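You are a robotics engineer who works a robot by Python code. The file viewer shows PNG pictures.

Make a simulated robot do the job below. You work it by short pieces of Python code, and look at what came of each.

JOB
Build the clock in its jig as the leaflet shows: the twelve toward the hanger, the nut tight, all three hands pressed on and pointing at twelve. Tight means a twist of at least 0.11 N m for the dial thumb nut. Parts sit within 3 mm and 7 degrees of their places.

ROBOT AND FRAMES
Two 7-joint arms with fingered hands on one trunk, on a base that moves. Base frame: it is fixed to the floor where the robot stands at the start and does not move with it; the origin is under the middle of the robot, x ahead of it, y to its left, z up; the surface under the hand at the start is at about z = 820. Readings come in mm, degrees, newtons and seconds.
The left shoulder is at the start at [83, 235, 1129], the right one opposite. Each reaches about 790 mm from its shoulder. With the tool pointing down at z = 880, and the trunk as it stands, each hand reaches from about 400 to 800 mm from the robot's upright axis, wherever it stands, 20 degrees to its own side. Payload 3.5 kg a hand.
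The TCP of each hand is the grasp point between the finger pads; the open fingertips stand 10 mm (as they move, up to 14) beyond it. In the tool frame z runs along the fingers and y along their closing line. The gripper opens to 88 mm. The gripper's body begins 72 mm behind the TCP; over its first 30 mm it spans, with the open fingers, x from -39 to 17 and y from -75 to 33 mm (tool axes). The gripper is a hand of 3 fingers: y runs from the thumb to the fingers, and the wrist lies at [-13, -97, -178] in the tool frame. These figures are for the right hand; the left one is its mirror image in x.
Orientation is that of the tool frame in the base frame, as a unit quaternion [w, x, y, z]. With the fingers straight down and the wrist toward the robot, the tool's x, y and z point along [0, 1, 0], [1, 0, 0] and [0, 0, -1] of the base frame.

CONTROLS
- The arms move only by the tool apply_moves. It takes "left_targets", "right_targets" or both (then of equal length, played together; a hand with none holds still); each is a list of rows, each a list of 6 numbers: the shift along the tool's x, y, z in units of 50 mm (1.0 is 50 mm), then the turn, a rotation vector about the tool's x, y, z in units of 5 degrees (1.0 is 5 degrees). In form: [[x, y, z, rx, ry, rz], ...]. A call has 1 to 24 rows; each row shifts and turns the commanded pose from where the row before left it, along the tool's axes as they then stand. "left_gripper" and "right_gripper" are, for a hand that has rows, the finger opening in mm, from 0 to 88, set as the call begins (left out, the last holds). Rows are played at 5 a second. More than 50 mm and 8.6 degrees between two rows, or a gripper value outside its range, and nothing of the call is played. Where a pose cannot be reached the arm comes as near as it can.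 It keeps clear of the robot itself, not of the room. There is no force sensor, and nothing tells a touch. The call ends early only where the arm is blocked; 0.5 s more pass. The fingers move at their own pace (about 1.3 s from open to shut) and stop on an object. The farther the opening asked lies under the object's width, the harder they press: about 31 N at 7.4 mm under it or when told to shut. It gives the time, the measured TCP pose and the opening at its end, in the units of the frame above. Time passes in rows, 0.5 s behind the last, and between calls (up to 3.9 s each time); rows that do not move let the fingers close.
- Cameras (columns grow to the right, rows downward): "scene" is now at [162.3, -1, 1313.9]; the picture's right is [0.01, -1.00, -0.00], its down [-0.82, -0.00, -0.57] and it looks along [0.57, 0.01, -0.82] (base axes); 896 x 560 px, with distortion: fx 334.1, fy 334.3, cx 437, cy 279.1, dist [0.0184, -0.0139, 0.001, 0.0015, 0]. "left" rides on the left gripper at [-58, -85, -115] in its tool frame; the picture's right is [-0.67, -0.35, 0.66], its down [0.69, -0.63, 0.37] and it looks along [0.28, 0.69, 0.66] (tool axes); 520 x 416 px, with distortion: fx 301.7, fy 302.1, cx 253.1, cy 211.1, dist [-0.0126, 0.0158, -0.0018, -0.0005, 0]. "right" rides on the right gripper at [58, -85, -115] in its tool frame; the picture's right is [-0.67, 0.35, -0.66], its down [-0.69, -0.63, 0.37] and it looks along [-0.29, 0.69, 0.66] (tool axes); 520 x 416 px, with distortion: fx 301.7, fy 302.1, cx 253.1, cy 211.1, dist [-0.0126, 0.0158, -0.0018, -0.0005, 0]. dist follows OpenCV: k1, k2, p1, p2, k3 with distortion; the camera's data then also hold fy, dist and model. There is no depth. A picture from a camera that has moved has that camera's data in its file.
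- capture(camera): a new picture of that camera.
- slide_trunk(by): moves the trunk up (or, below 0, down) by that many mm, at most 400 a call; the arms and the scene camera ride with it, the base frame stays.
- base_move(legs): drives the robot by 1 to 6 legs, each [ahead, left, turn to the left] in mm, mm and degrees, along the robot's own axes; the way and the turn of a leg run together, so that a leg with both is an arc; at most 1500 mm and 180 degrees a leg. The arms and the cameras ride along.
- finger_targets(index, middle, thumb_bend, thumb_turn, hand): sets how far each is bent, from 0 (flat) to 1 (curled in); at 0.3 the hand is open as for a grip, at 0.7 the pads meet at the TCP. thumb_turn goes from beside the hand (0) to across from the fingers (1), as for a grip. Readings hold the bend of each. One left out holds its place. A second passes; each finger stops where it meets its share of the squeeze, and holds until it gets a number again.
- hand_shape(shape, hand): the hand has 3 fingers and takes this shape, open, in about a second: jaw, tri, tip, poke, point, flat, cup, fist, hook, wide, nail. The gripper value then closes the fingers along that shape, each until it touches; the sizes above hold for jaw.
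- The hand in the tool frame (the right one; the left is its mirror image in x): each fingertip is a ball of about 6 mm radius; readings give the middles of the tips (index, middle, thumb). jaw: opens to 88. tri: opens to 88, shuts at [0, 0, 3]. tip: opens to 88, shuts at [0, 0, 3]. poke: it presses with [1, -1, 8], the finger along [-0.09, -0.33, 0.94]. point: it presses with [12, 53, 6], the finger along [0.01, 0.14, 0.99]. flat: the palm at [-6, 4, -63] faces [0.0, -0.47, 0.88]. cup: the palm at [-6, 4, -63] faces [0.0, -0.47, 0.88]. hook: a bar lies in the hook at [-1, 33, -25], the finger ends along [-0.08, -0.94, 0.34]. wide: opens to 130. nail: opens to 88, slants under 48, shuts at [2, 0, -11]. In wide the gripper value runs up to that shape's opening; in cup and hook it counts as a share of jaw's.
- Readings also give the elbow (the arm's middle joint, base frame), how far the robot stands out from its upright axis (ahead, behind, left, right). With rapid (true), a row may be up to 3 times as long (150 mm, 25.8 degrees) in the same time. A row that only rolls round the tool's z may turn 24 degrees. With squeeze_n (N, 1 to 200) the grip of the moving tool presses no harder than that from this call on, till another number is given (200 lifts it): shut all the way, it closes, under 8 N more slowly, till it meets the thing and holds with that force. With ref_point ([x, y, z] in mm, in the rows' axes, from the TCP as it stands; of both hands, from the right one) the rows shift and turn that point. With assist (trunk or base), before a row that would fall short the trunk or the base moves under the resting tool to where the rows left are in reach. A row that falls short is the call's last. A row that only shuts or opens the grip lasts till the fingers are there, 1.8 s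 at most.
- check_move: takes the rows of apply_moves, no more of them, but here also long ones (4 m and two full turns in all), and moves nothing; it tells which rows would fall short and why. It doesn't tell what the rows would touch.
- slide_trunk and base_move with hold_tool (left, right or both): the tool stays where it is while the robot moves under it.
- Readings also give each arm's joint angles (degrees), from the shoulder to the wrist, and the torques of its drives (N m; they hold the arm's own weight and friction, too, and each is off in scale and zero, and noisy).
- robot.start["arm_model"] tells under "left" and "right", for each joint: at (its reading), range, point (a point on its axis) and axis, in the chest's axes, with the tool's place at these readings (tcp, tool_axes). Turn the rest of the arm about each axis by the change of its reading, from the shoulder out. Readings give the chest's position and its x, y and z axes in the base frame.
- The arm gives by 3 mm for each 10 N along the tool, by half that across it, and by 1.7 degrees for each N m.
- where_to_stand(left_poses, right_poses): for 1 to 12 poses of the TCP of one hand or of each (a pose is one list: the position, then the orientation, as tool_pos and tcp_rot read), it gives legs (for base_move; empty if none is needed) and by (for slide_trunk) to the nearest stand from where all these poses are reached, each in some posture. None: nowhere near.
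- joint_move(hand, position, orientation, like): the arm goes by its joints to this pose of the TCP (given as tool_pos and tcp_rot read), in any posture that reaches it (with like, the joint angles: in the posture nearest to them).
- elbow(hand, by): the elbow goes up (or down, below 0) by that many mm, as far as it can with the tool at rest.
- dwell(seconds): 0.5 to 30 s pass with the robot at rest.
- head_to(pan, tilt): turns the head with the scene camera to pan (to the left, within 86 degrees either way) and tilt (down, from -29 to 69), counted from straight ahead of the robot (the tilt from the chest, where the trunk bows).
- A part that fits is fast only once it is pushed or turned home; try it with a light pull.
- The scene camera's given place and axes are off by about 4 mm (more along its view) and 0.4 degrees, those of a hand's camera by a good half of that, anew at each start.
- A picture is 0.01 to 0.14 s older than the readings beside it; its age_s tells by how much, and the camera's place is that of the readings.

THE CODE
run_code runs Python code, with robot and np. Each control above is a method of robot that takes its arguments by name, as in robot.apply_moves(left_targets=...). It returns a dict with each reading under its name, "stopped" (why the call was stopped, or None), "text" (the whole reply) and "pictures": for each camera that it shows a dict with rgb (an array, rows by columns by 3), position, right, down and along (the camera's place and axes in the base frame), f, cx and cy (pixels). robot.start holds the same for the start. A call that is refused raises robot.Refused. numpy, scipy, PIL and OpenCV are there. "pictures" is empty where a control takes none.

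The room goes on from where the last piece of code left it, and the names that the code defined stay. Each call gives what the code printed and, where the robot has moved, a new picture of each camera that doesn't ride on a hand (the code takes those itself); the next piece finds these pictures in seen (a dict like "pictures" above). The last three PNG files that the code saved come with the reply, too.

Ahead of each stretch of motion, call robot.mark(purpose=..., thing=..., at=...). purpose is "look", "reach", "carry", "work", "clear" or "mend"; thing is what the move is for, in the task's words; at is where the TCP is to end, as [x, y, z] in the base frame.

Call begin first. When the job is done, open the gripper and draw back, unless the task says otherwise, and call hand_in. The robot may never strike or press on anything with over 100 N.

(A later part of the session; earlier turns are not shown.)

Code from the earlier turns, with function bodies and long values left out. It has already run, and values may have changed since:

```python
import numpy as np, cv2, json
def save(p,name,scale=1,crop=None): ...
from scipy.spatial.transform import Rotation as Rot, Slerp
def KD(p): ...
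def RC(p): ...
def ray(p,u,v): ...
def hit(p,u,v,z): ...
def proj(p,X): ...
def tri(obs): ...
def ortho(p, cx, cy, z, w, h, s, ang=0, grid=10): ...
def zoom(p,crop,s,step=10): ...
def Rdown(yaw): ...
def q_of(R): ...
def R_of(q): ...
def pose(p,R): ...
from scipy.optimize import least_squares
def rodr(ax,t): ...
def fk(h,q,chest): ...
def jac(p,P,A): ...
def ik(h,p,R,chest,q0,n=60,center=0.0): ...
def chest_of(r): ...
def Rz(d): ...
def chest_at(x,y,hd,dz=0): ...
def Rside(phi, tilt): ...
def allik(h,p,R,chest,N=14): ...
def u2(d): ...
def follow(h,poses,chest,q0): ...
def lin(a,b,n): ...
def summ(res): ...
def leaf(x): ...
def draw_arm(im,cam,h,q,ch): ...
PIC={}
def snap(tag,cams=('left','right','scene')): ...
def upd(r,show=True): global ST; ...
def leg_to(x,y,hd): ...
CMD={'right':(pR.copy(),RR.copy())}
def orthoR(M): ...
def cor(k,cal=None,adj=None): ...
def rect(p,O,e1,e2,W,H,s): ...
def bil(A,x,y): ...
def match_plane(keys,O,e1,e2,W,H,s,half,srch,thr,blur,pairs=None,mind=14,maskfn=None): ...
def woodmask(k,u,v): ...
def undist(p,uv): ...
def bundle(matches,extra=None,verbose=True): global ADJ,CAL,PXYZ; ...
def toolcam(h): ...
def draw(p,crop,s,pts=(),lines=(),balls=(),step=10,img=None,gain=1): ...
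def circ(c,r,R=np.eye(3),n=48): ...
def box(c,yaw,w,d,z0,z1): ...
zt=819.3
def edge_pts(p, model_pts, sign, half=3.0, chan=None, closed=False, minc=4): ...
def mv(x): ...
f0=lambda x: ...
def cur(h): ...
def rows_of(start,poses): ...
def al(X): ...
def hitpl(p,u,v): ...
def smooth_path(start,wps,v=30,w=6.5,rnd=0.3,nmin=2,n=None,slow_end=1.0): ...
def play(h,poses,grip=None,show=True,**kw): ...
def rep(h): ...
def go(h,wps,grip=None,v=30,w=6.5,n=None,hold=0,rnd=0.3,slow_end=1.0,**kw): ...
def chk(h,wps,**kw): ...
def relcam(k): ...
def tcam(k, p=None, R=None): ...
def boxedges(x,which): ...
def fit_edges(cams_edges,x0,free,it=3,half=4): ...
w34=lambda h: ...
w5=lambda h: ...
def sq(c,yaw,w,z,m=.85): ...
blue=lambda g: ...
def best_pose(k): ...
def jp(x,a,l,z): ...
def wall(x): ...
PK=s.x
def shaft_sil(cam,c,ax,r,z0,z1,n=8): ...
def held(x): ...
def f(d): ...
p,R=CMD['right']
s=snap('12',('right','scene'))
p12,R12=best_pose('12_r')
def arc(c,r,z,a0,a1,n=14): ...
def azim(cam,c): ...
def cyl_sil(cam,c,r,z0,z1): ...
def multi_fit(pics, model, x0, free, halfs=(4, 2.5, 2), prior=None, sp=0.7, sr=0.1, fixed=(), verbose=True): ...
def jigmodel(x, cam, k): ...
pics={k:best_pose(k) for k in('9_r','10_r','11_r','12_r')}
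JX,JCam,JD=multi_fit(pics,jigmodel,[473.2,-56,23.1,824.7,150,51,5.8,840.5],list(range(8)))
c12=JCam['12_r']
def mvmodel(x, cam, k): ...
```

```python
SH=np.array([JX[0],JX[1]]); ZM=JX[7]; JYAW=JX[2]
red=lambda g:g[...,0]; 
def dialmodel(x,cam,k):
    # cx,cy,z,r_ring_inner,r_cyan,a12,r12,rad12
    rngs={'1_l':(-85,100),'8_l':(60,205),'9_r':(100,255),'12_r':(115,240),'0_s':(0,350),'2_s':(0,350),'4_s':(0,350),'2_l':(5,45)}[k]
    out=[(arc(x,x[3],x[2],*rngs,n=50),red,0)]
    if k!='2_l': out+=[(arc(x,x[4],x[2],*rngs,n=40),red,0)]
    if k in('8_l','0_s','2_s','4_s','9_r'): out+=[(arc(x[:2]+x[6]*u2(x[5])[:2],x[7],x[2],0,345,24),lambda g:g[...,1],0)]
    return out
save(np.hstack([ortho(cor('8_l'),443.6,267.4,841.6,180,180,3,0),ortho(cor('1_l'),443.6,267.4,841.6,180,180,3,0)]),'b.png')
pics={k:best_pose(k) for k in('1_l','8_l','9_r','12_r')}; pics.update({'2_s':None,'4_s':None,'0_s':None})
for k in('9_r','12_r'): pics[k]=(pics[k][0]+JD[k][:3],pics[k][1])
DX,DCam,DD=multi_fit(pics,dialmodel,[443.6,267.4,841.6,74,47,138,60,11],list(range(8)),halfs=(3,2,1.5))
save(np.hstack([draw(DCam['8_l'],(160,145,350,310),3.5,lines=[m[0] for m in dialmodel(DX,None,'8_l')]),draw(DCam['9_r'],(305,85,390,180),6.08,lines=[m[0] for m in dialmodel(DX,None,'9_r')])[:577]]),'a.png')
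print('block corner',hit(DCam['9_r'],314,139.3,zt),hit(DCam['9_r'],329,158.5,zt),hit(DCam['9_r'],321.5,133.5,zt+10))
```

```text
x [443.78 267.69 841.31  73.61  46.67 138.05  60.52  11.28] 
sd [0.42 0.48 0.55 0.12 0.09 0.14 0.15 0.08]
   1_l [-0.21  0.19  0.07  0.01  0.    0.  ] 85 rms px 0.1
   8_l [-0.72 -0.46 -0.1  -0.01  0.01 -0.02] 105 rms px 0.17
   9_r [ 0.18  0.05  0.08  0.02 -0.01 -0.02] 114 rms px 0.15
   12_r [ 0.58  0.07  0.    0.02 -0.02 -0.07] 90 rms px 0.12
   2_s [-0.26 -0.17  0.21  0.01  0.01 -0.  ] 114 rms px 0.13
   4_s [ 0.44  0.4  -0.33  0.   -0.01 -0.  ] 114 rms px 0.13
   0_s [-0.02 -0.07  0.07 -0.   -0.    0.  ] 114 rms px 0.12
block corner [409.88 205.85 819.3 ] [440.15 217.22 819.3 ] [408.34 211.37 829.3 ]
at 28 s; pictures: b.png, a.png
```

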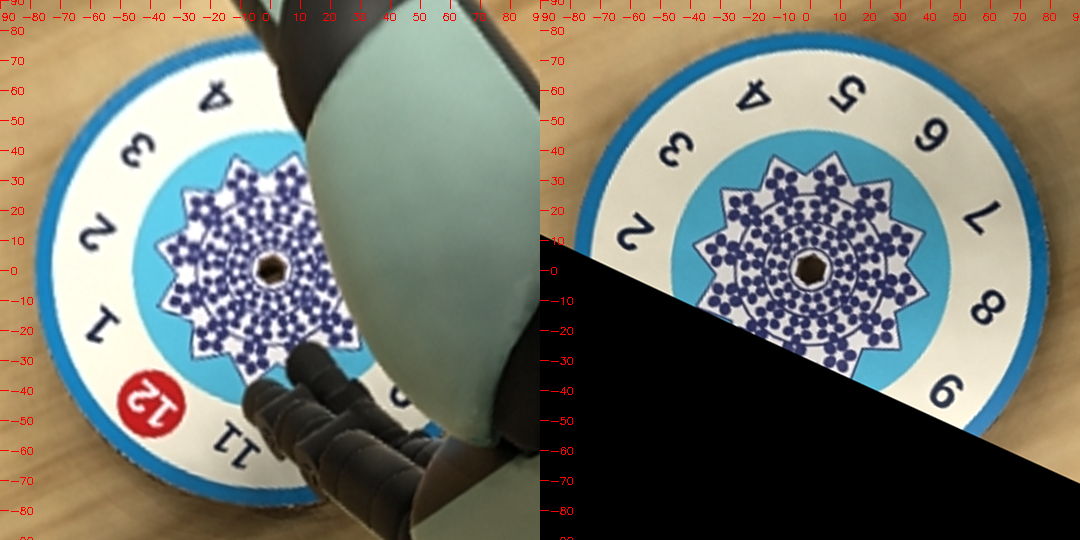

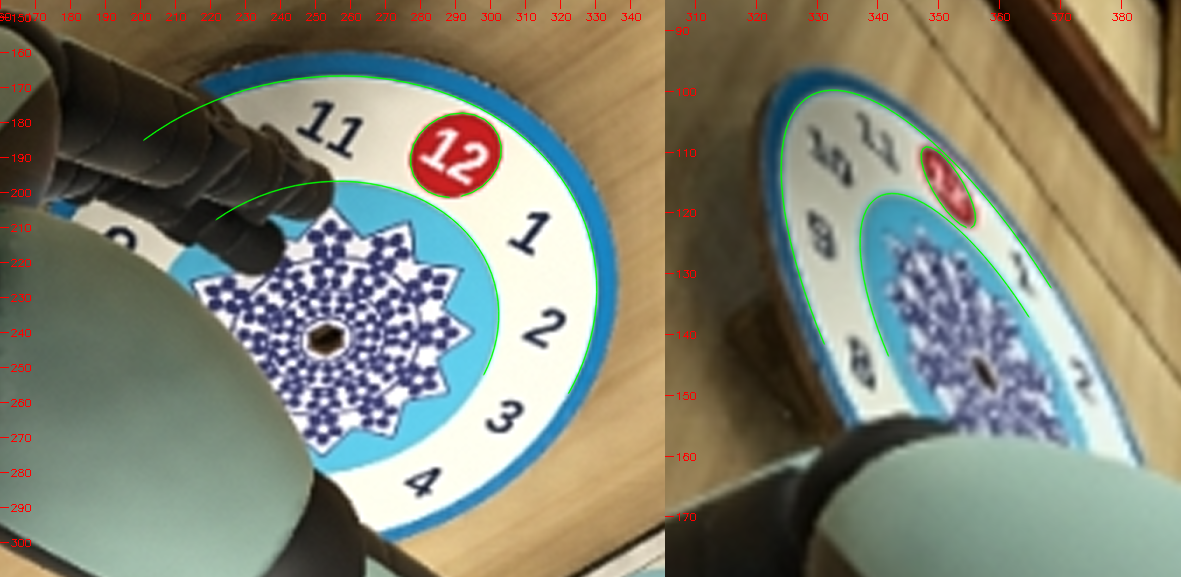

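```python
ps=[best_pose(k) for k in('8_l',)]; s=snap('13',('left',)); pl,Rl=best_pose('13_l'); pl=(pl+ps[0][0]+DD['8_l'][:3])/2; print(pl,ps[0][0]); Rl=orthoR(Rl+ps[0][1]); CMD['left']=(pl,Rl)
DC=np.array([DX[0],DX[1],0]); PHI=52; G=DC+70.5*u2(210)
hov=G-38*u2(PHI)+[0,0,872]; Rh=Rside(PHI,18)
wps=[(hov+[0,15,45],Rside(PHI-5,18)),(hov,Rh)]
chk('left',wps,v=18)
robot.mark(purpose='reach',thing='dial',at=[float(G[0]),float(G[1]),843.])
go('left',wps,v=18,grip=18)
s=snap('14'); save(s['left'],'l.png',2); save(draw(cor('14_r'),(250,0,400,170),6,gain=1.4),'a.png')
```

```text
[379.73 273.29 949.63] [380.18 273.48 949.96]
9 rows; every row is in reach
left fingertips at the last pose, as now bent (base frame): [[347.0, 196.0, 825.0], [359.0, 188.0, 824.0], [370.0, 216.0, 919.0]]
t 30.4 left tcp [359.5 202.9 871.7] err [ 0.17  0.4  -0.3 ] rot err [0.03 0.03 0.22] w 17.6 
   tips [[-5.2, 15.2, 3.3], [8.8, 14.8, 2.8], [-0.6, -15.3, 2.0]] bend [0.62, 0.62, 0.62, 1.0] 
   q [98.3, 33.3, -97.1, 114.7, 99.1, -116.6, 2.3] tq [9.41, 3.28, 3.16, 0.37, -0.28, -0.06, -0.25] elbow [237.7, 343.8, 1137.7]
at 30 s; pictures: scene, l.png, a.png
```

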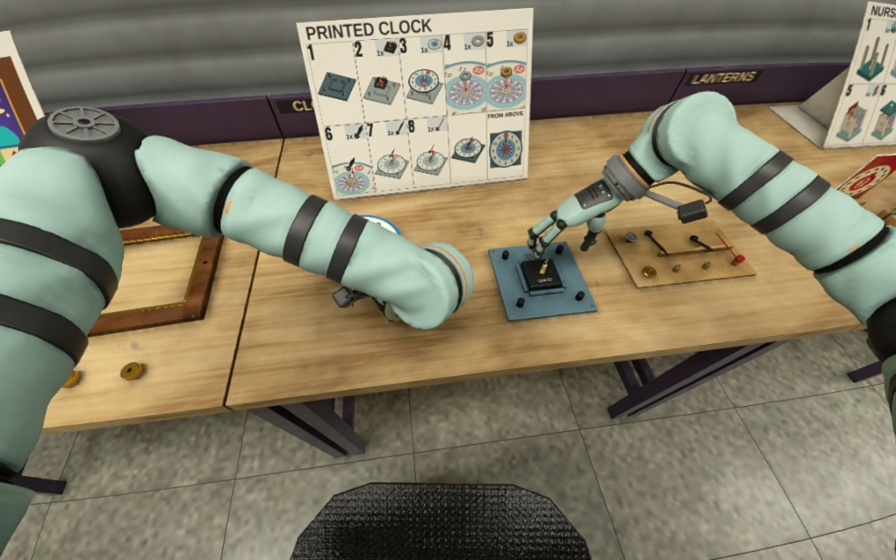

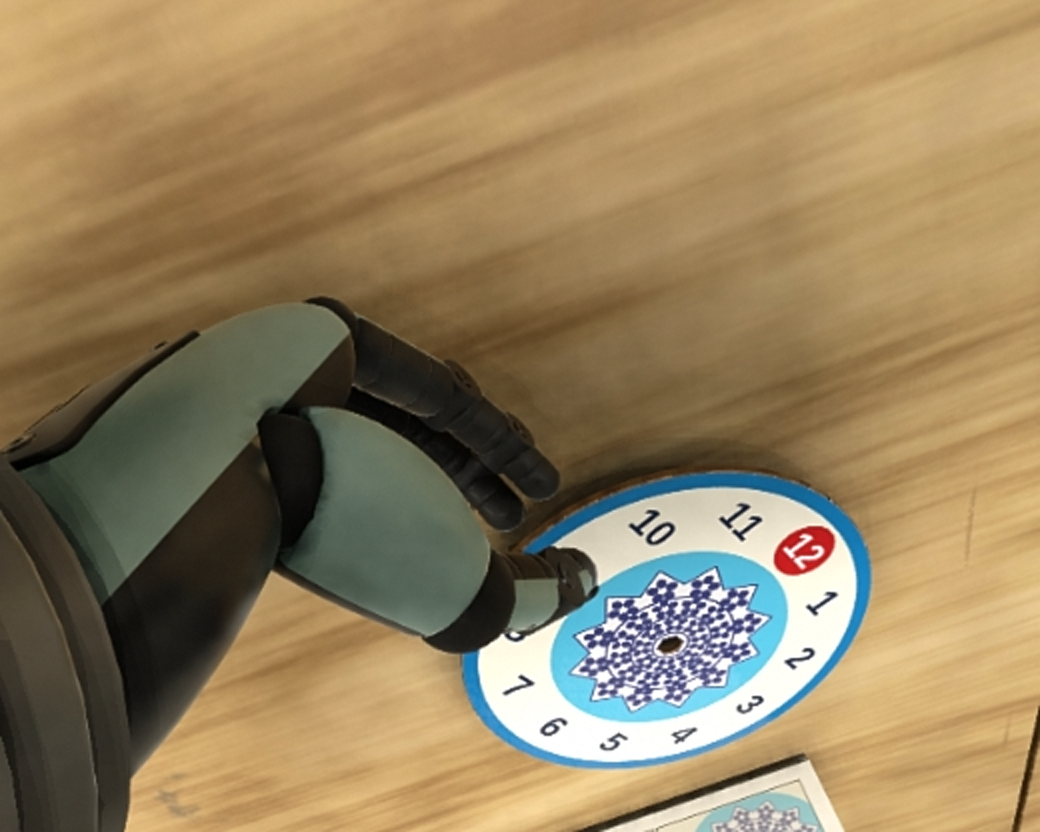

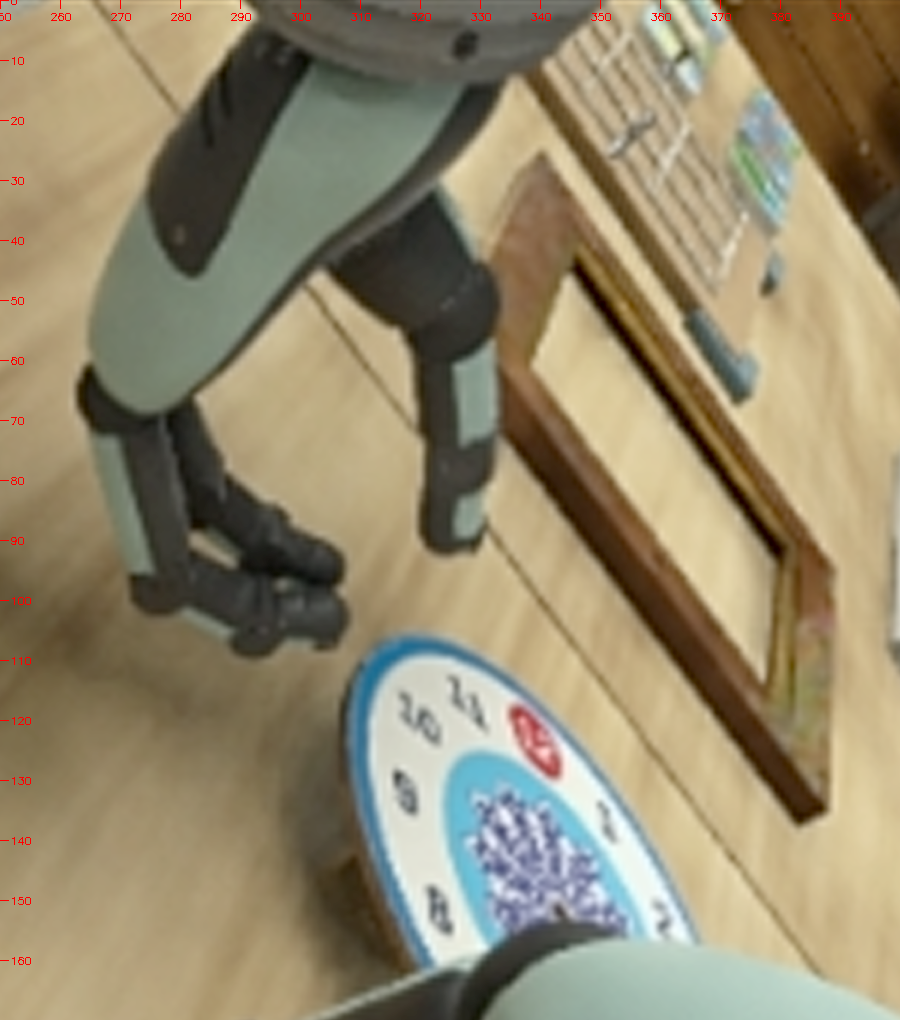

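```python
def planeview(p,O,ex,ey,xr,yr,s,grid=10,gain=1.4,marks=()):
    xs=np.arange(xr[0],xr[1],1/s); ys=np.arange(yr[1],yr[0],-1/s); X=O+xs[None,:,None]*ex+ys[:,None,None]*ey
    uv=proj(p,X.reshape(-1,3)).reshape(len(ys),len(xs),2).astype(np.float32)
    im=cv2.remap(np.asarray(p['rgb']).astype(np.uint8),uv[...,0],uv[...,1],cv2.INTER_CUBIC); im=np.clip(255*(im/255.)**(1/gain),0,255).astype(np.uint8)
    ov=im.copy()
    for g in range(int(np.ceil(xr[0]/grid))*grid,int(xr[1]),grid):
        x=int((g-xr[0])*s); cv2.line(ov,(x,0),(x,im.shape[0]),(255,0,0),1); cv2.putText(im,str(g),(x-8,12),0,.35,(255,0,0),1); cv2.putText(ov,str(g),(x-8,12),0,.35,(255,0,0),1)
    for g in range(int(np.ceil(yr[0]/grid))*grid,int(yr[1]),grid):
        y=int((yr[1]-g)*s); cv2.line(ov,(0,y),(im.shape[1],y),(255,0,0),1); cv2.putText(im,str(g),(2,y+4),0,.35,(255,0,0),1); cv2.putText(ov,str(g),(2,y+4),0,.35,(255,0,0),1)
    im=cv2.addWeighted(im,.75,ov,.25,0)
    for a,b,r in marks: cv2.circle(im,(int((a-xr[0])*s),int((yr[1]-b)*s)),int(r*s),(0,255,255),1,cv2.LINE_AA)
    return im
p,R=CMD['left']; cr=tcam('14_r',*pics['12_r'])
tp=ST['left_fingertips']
save(planeview(cr,p+R[:,0]*9,R[:,2],-R[:,1],(-130,30),(-55,70),7,marks=[(t[2],-t[1],6) for t in tp]),'a.png')
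cl=tcam('14_l',p,R)
save(draw(cl,(235,215,445,395),5,lines=[arc(DX,79.5,DX[2],0,360,90),arc(DX,79.5,DX[2]-3,130,260,60),arc(DX,73.6,DX[2],0,360,90)],gain=1.6),'b.png')
```

```text
at 30 s; pictures: a.png, b.png
```

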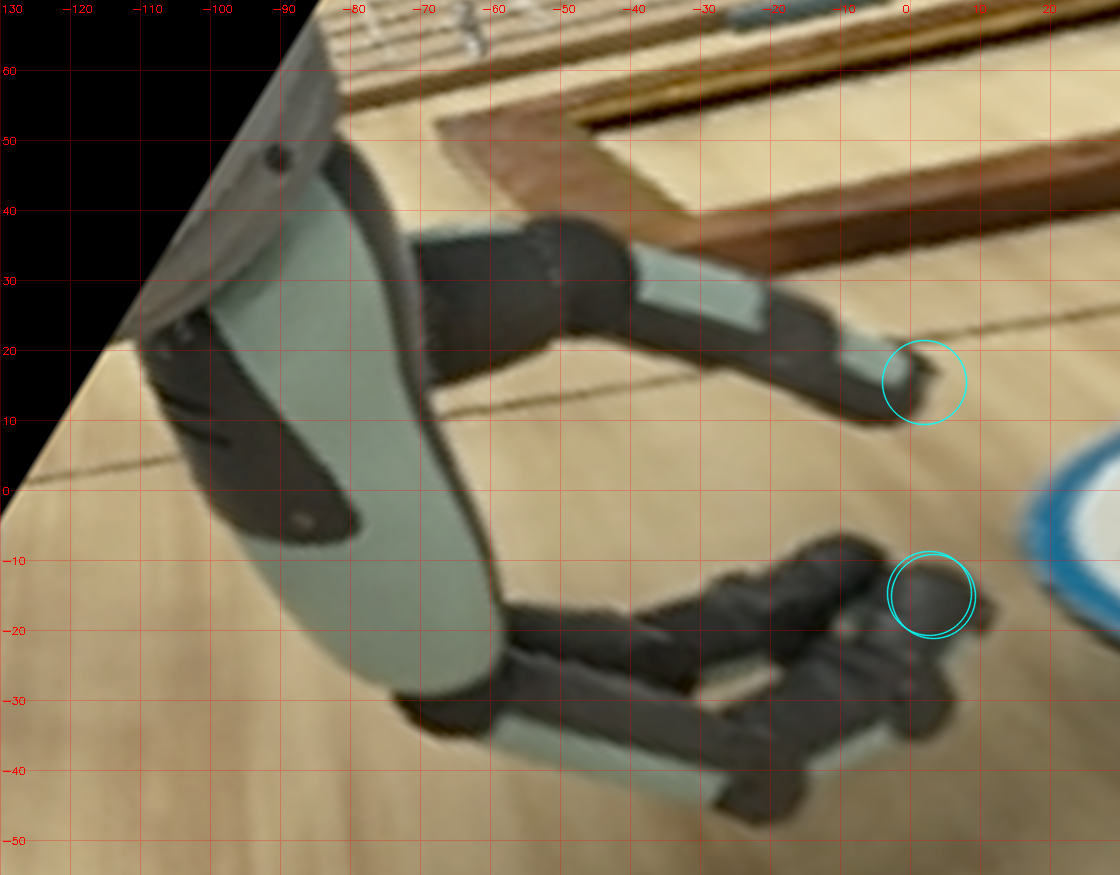

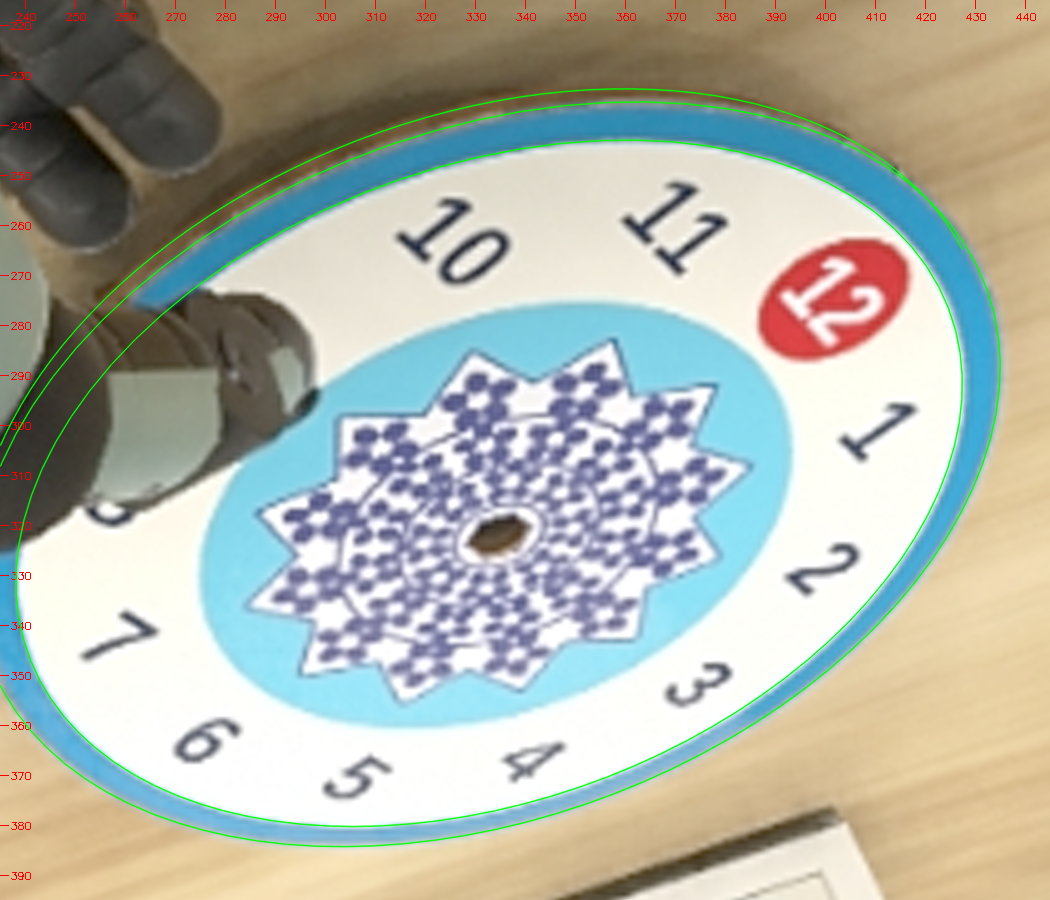

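```python
a=draw(cl,(150,135,310,325),4.5,gain=2.2); b=draw(cr,(255,30,345,125),9,gain=2.0)
save(np.hstack([a,b]),'a.png')
```

```text
at 30 s; pictures: a.png
```

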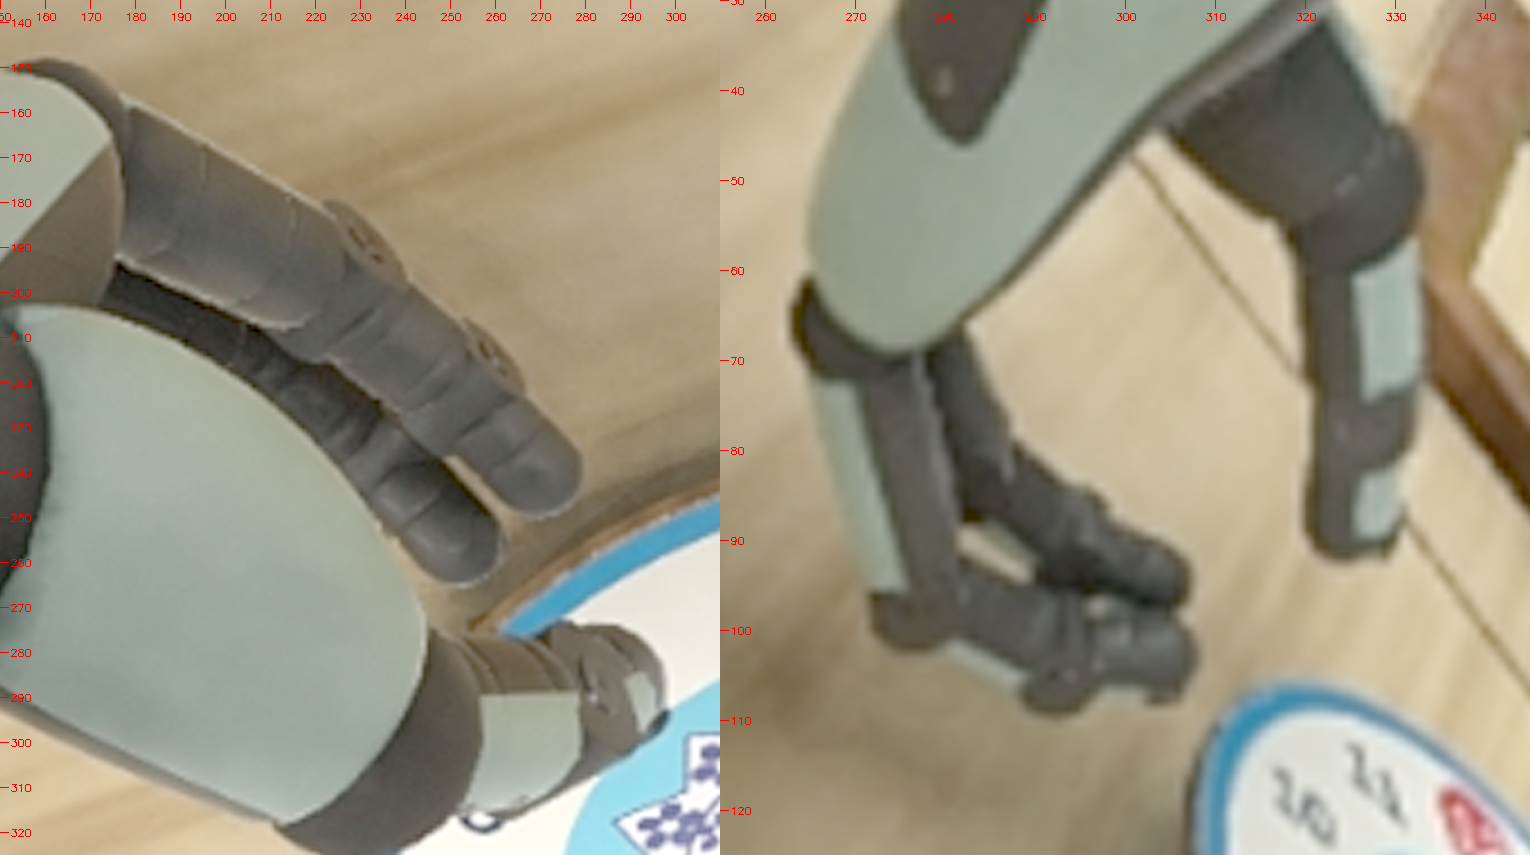

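```python
p,R=CMD['left']
def T(X): return R.T@(X-p)
for nm,a,b in [('idx tip',(269,239),(303,94)),('idx DIP',(251.5,220.5),(293,90.5)),('idx PIP',(224,196),(283.5,84.5)),('mid tip',(251,254.5),(303.5,102.5)),('mid DIP',(228,228),(292,105.5)),('thumb tip',(286,286),(325,87.5))]:
    X,e=tri([(cl,*a),(cr,*b)]); print(nm,T(X),e)
for x0 in (9,13,17,21):
    out=[]
    for uv in [(268,65),(276,98.5),(292,105.5)]:
        o,d=ray(cr,*uv); o=T(o); d=R.T@d; out.append(o+d*(x0-o[0])/d[0])
    print(x0,out)
for x0 in (-5,-9,-13):
    out=[]
    for uv in [(280,68),(283.5,84.5),(293,90.5)]:
        o,d=ray(cr,*uv); o=T(o); d=R.T@d; out.append(o+d*(x0-o[0])/d[0])
    print(x0,out)
```

```text
idx tip [-5.3  14.31  2.47] [0.86, 0.86]
idx DIP [-6.29 23.18 -8.26] [1.05, 1.05]
idx PIP [ -6.58  30.86 -24.44] [1.09, 1.09]
mid tip [ 8.94 15.41  2.9 ] [0.67, 0.67]
mid DIP [10.81 31.32 -4.7 ] [2.5, 2.5]
thumb tip [ -0.65 -13.78   3.44] [0.49, 0.49]
9 [array([  9.  ,  28.78, -67.4 ]), array([  9.  ,  42.56, -21.63]), array([ 9.  , 30.31, -0.94])]
13 [array([ 13.  ,  27.52, -70.02]), array([ 13.  ,  41.11, -24.85]), array([13.  , 29.03, -4.44])]
17 [array([ 17.  ,  26.25, -72.63]), array([ 17.  ,  39.66, -28.08]), array([17.  , 27.74, -7.93])]
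21 [array([ 21.  ,  24.98, -75.25]), array([ 21.  ,  38.21, -31.3 ]), array([ 21.  ,  26.45, -11.43])]
-5 [array([ -5.  ,  23.12, -47.43]), array([ -5.  ,  29.76, -24.64]), array([ -5.  ,  23.51, -10.18])]
-9 [array([ -9.  ,  24.25, -44.68]), array([ -9.  ,  30.99, -21.59]), array([-9.  , 24.65, -6.96])]
-13 [array([-13.  ,  25.39, -41.92]), array([-13.  ,  32.21, -18.55]), array([-13.  ,  25.79,  -3.73])]
at 30 s; pictures: none, as the robot has not moved
```

```python
r=upd(robot.finger_targets(index=0.52,middle=1.0,thumb_bend=0.8,thumb_turn=0.93,hand='left'),False); rep('left'); print(r['left_shape'])
s=snap('15',('left','right')); p,R=CMD['left']; cl=tcam('15_l',p,R); cr=tcam('15_r',*pics['12_r'])
bl=[(p+R@t,6) for t in ST['left_fingertips']]
save(np.hstack([draw(cl,(150,135,310,325),4.5,gain=2.2,balls=bl),draw(cr,(255,30,345,125),9,gain=2.0,balls=bl)]),'a.png')
```

```text
t 31.6 left tcp [359.5 203.1 871.8] err [ 0.17  0.6  -0.2 ] rot err [0.02 0.   0.06] w 5.2 
   tips [[-4.5, 25.2, 4.3], [7.2, -17.9, -28.0], [-9.4, 8.7, -4.3]] bend [0.52, 0.88, 0.79, 0.98] 
   q [98.3, 33.4, -97.1, 114.8, 99.1, -116.6, 2.3] tq [10.22, 2.48, 3.48, 0.06, -0.21, -0.11, -0.18] elbow [241.1, 347.7, 1133.3]
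fingers
at 32 s; pictures: scene, a.png
```

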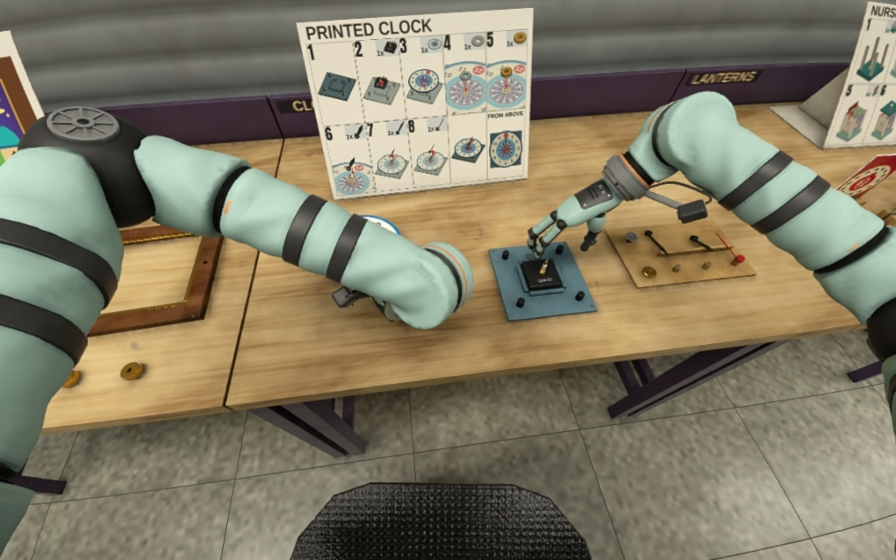

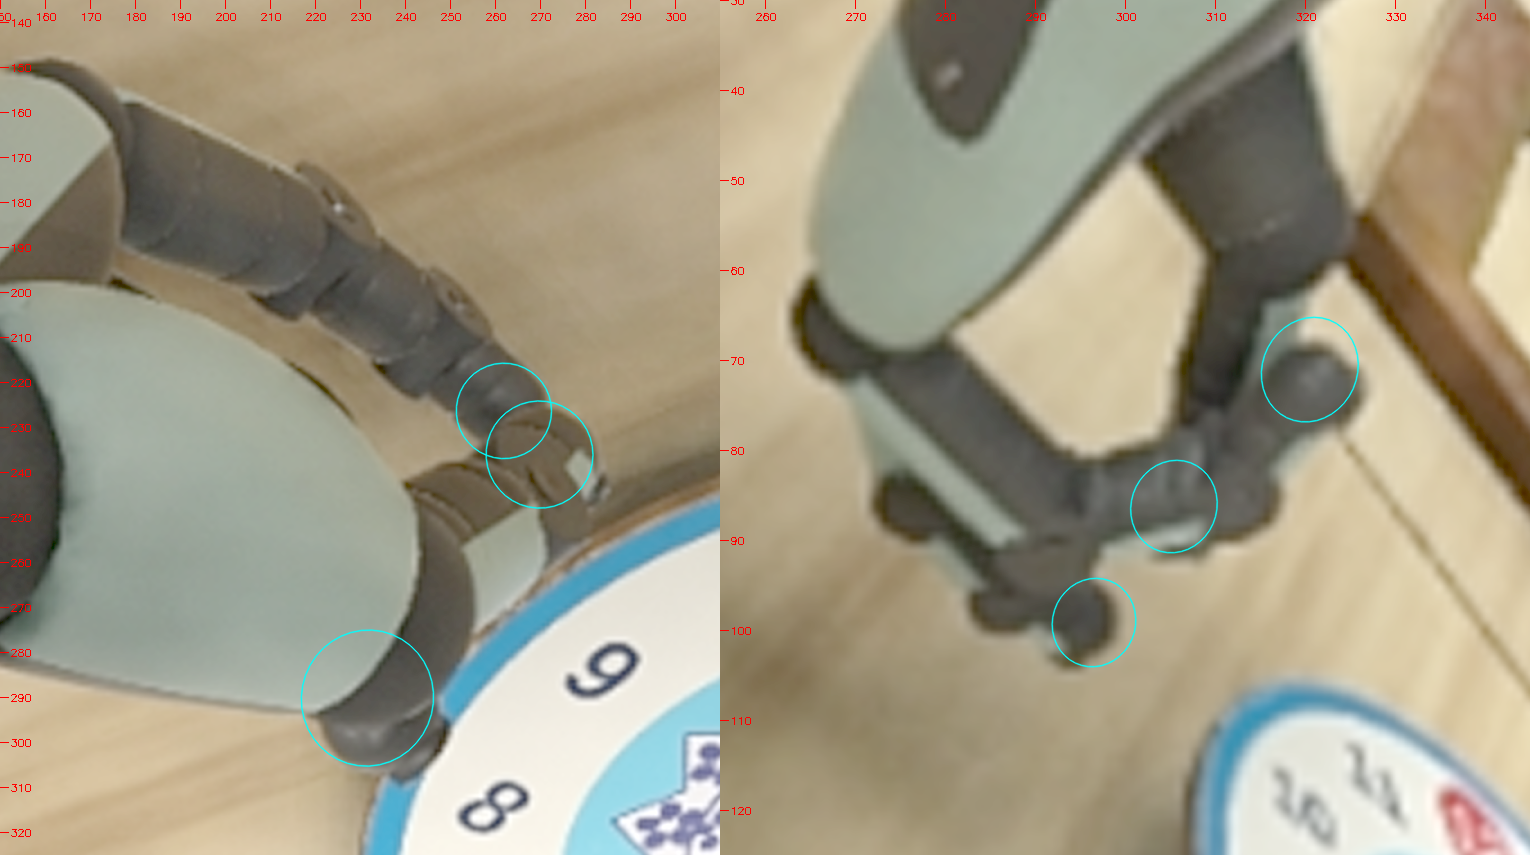

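```python
r=robot.check_move(left_targets=[[0,0,0,0,0,0]]); print(r['text'])
p,R=CMD['left']
for x0 in (7,10,13):
    out=[]
    for uv in [(290.5,90.5),(312,84.5),(321,72.5)]:
        o,d=ray(cr,*uv); o=T(o); d=R.T@d; out.append(o+d*(x0-o[0])/d[0])
    print(x0,out)
for nm,a,b in [('idx tip',(261.5,226),(294.5,99)),('idx DIP',(244.5,208),(286.5,95.5)),('idx PIP',(219,189),(276,86)),('mid tip',(234,294),(321,72.5))]:
    X,e=tri([(cl,*a),(cr,*b)]); print(nm,T(X),e)
save(planeview(cr,p+R[:,0]*10,R[:,2],-R[:,1],(-100,30),(-55,50),8,marks=[(t[2],-t[1],6) for t in ST['left_fingertips']],gain=2),'a.png')
```

```text
every row is in reach
left fingertips at the last pose, as now bent (base frame): [[353.0, 203.0, 846.0], [353.0, 182.0, 898.0], [349.0, 204.0, 866.0]]
7 [array([  7.  ,  22.67, -21.47]), array([  7.  ,  -2.88, -15.8 ]), array([  7.  , -17.74, -25.73])]
10 [array([ 10.  ,  21.79, -23.87]), array([ 10.  ,  -3.51, -18.26]), array([ 10.  , -18.22, -28.09])]
13 [array([ 13.  ,  20.91, -26.27]), array([ 13.  ,  -4.14, -20.72]), array([ 13.  , -18.71, -30.45])]
idx tip [-4.61 26.55  3.77] [1.18, 1.18]
idx DIP [-5.52 34.03 -6.99] [0.07, 0.07]
idx PIP [ -6.39  38.82 -25.94] [0.63, 0.63]
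mid tip [  8.11 -18.34 -26.26] [0.52, 0.52]
at 32 s; pictures: scene, a.png
```

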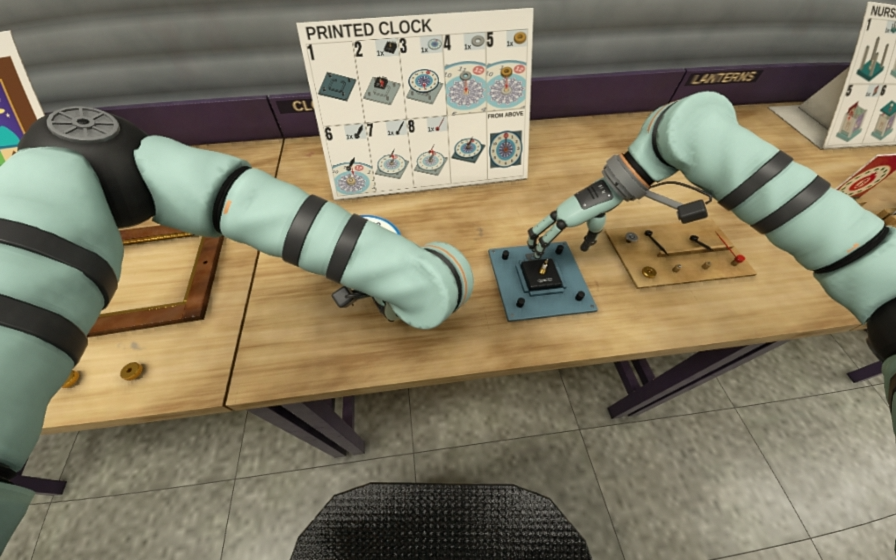

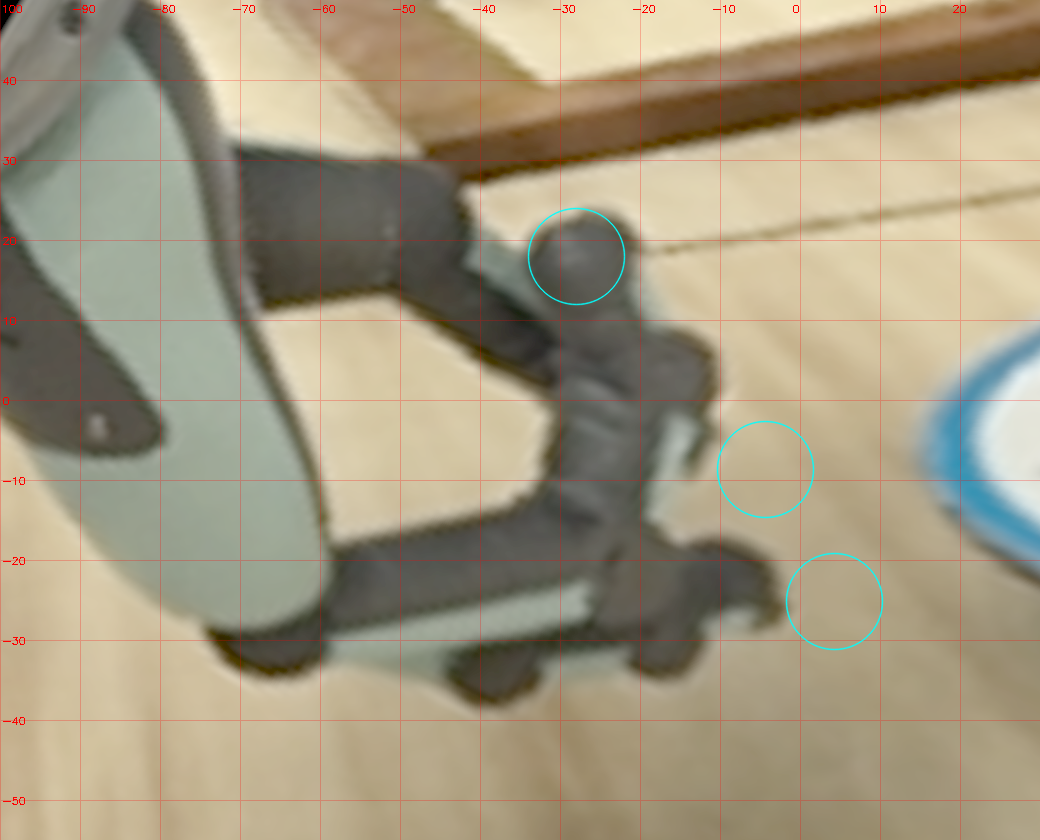

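```python
C=chest_of(ST); DT=JYAW-DX[5]; print(DT)
for phi,gp in [(40,220),(46,220),(52,220)]:
    pth=[(p+69*u2(gp+DT*t)+[0,0,0],Rside(phi+DT*t,32)) for p,t in zip(lin([DX[0],DX[1],858],[SH[0],SH[1],862],8),np.linspace(0,1,8))]
    res=follow('left',pth,C,ST['left_joint angles']); print(phi,summ(res),res[0][0].round(),res[4][0].round(),res[-1][0].round(),res[-1][4].round())
print(hit(cr,305.5,143.5,zt),al(hit(cr,305.5,143.5,zt)-DC))
save(draw(cr,(290,115,330,175),14,gain=2.2,step=5),'a.png')
```

```text
-114.78897702425607
40 (e9 m1 s0.42 z1007) [  90.   44.  -87.  111.   94. -101.  -34.] [  82.   43.  -78.  115.   84.  -83. -104.] [  74.   21.  -56.   82.  100.  -95. -171.] [ 225.  315. 1008.]
46 (e0 m5 s0.42 z1028) [  91.   42.  -88.  108.   96. -102.  -28.] [ 83.  42. -79. 115.  84. -85. -95.] [  78.   23.  -63.   84.  100.  -87. -167.] [ 230.  325. 1028.]
52 (e0 m13 s0.42 z1039) [  92.   40.  -89.  106.   99. -103.  -22.] [ 84.  40. -80. 115.  84. -87. -86.] [  80.   25.  -67.   87.   98.  -84. -159.] [ 233.  329. 1040.]
[405.93 218.99 819.3 ] [-53.98 -29.85 819.3 ]
at 32 s; pictures: a.png
```

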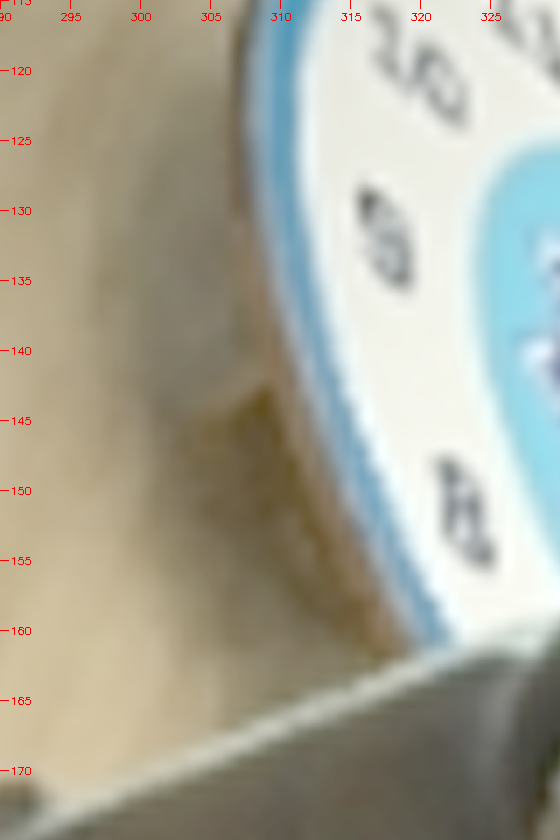

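```python
r=upd(robot.finger_targets(index=0.55,thumb_bend=0.735,thumb_turn=1.0,hand='left'),False); rep('left')
s=snap('16',('left','right')); p,R=CMD['left']; cl=tcam('16_l',p,R); cr=tcam('16_r',*pics['12_r'])
bl=[(p+R@t,6) for t in ST['left_fingertips']]
save(np.hstack([draw(cl,(150,135,310,325),4.5,gain=2.2,balls=bl),draw(cr,(255,30,345,125),9,gain=2.0,balls=bl)]),'a.png')
```

```text
t 32.9 left tcp [359.5 203.1 871.8] err [ 0.17  0.6  -0.2 ] rot err [0.02 0.   0.06] w 9.8 
   tips [[-4.9, 21.9, 4.1], [8.0, -5.6, -47.9], [-1.1, -1.7, 0.9]] bend [0.55, 1.0, 0.73, 1.0] 
   q [98.3, 33.4, -97.1, 114.8, 99.1, -116.6, 2.3] tq [9.83, 2.99, 3.15, 0.14, -0.24, -0.18, -0.17] elbow [241.1, 347.7, 1133.3]
at 33 s; pictures: scene, a.png
```

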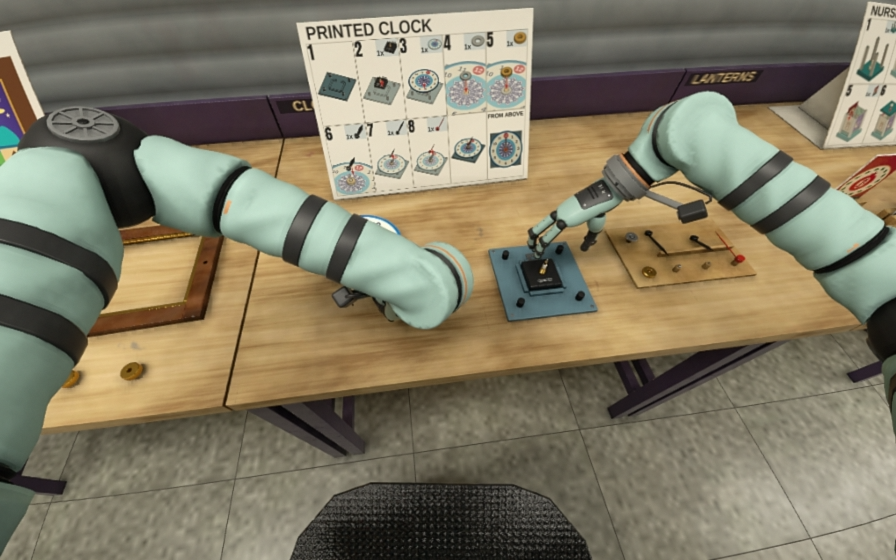

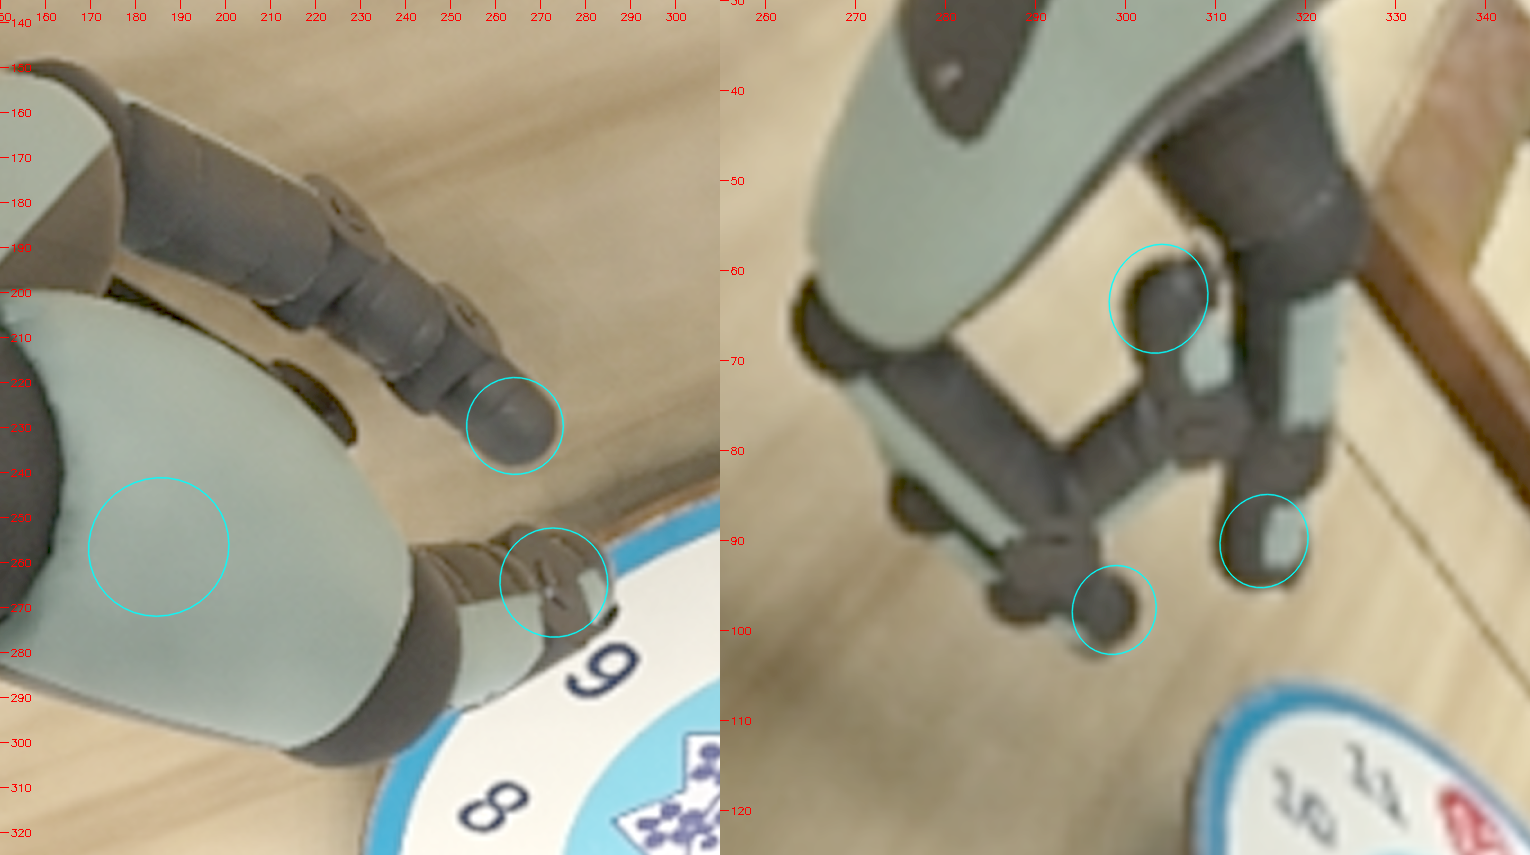

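```python
Rg=Rside(52,32); IDX=np.array([-4.8,21.9,4.1]); GI=DC+68.5*u2(218)+[0,0,830.6]
pgl=GI-Rg@IDX; pre=pgl-21*u2(52); print(pgl,pre)
go('left',[(pre,Rg)],v=8,w=4)
s=snap('17',('left','right')); p,R=CMD['left']; cl=tcam('17_l',p,R); cr=tcam('17_r',*pics['12_r']); print(best_pose('17_l')[0]-p)
bl=[(p+R@t,6) for t in ST['left_fingertips']]; ln=[arc(DX,79.5,DX[2],0,360,90),arc(DX,79.5,DX[2]-3,130,290,60)]
save(np.hstack([draw(cl,(200,170,360,330),4.5,gain=2,balls=bl,lines=ln),draw(cr,(265,65,345,145),9,gain=2.0,balls=bl,lines=ln)]),'a.png'); save(s['left'],'l.png',2)
```

```text
[398.59 228.97 851.34] [385.66 212.42 851.34]
t 34.6 left tcp [385.4 212.7 851. ] err [-0.26  0.28 -0.34] rot err [-0.01  0.11  0.01] w 9.8 
   tips [[-4.9, 21.9, 4.1], [8.0, -5.6, -47.9], [-1.1, -1.7, 0.9]] bend [0.55, 1.0, 0.73, 1.0] 
   q [90.6, 38.9, -87.6, 107.1, 98.4, -105.4, -19.1] tq [9.95, 3.1, 3.37, 0.64, -0.25, -0.03, -0.22] elbow [221.8, 379.5, 1109.0]
[-0.61  0.34 -0.05]
at 35 s; pictures: scene, a.png, l.png
```

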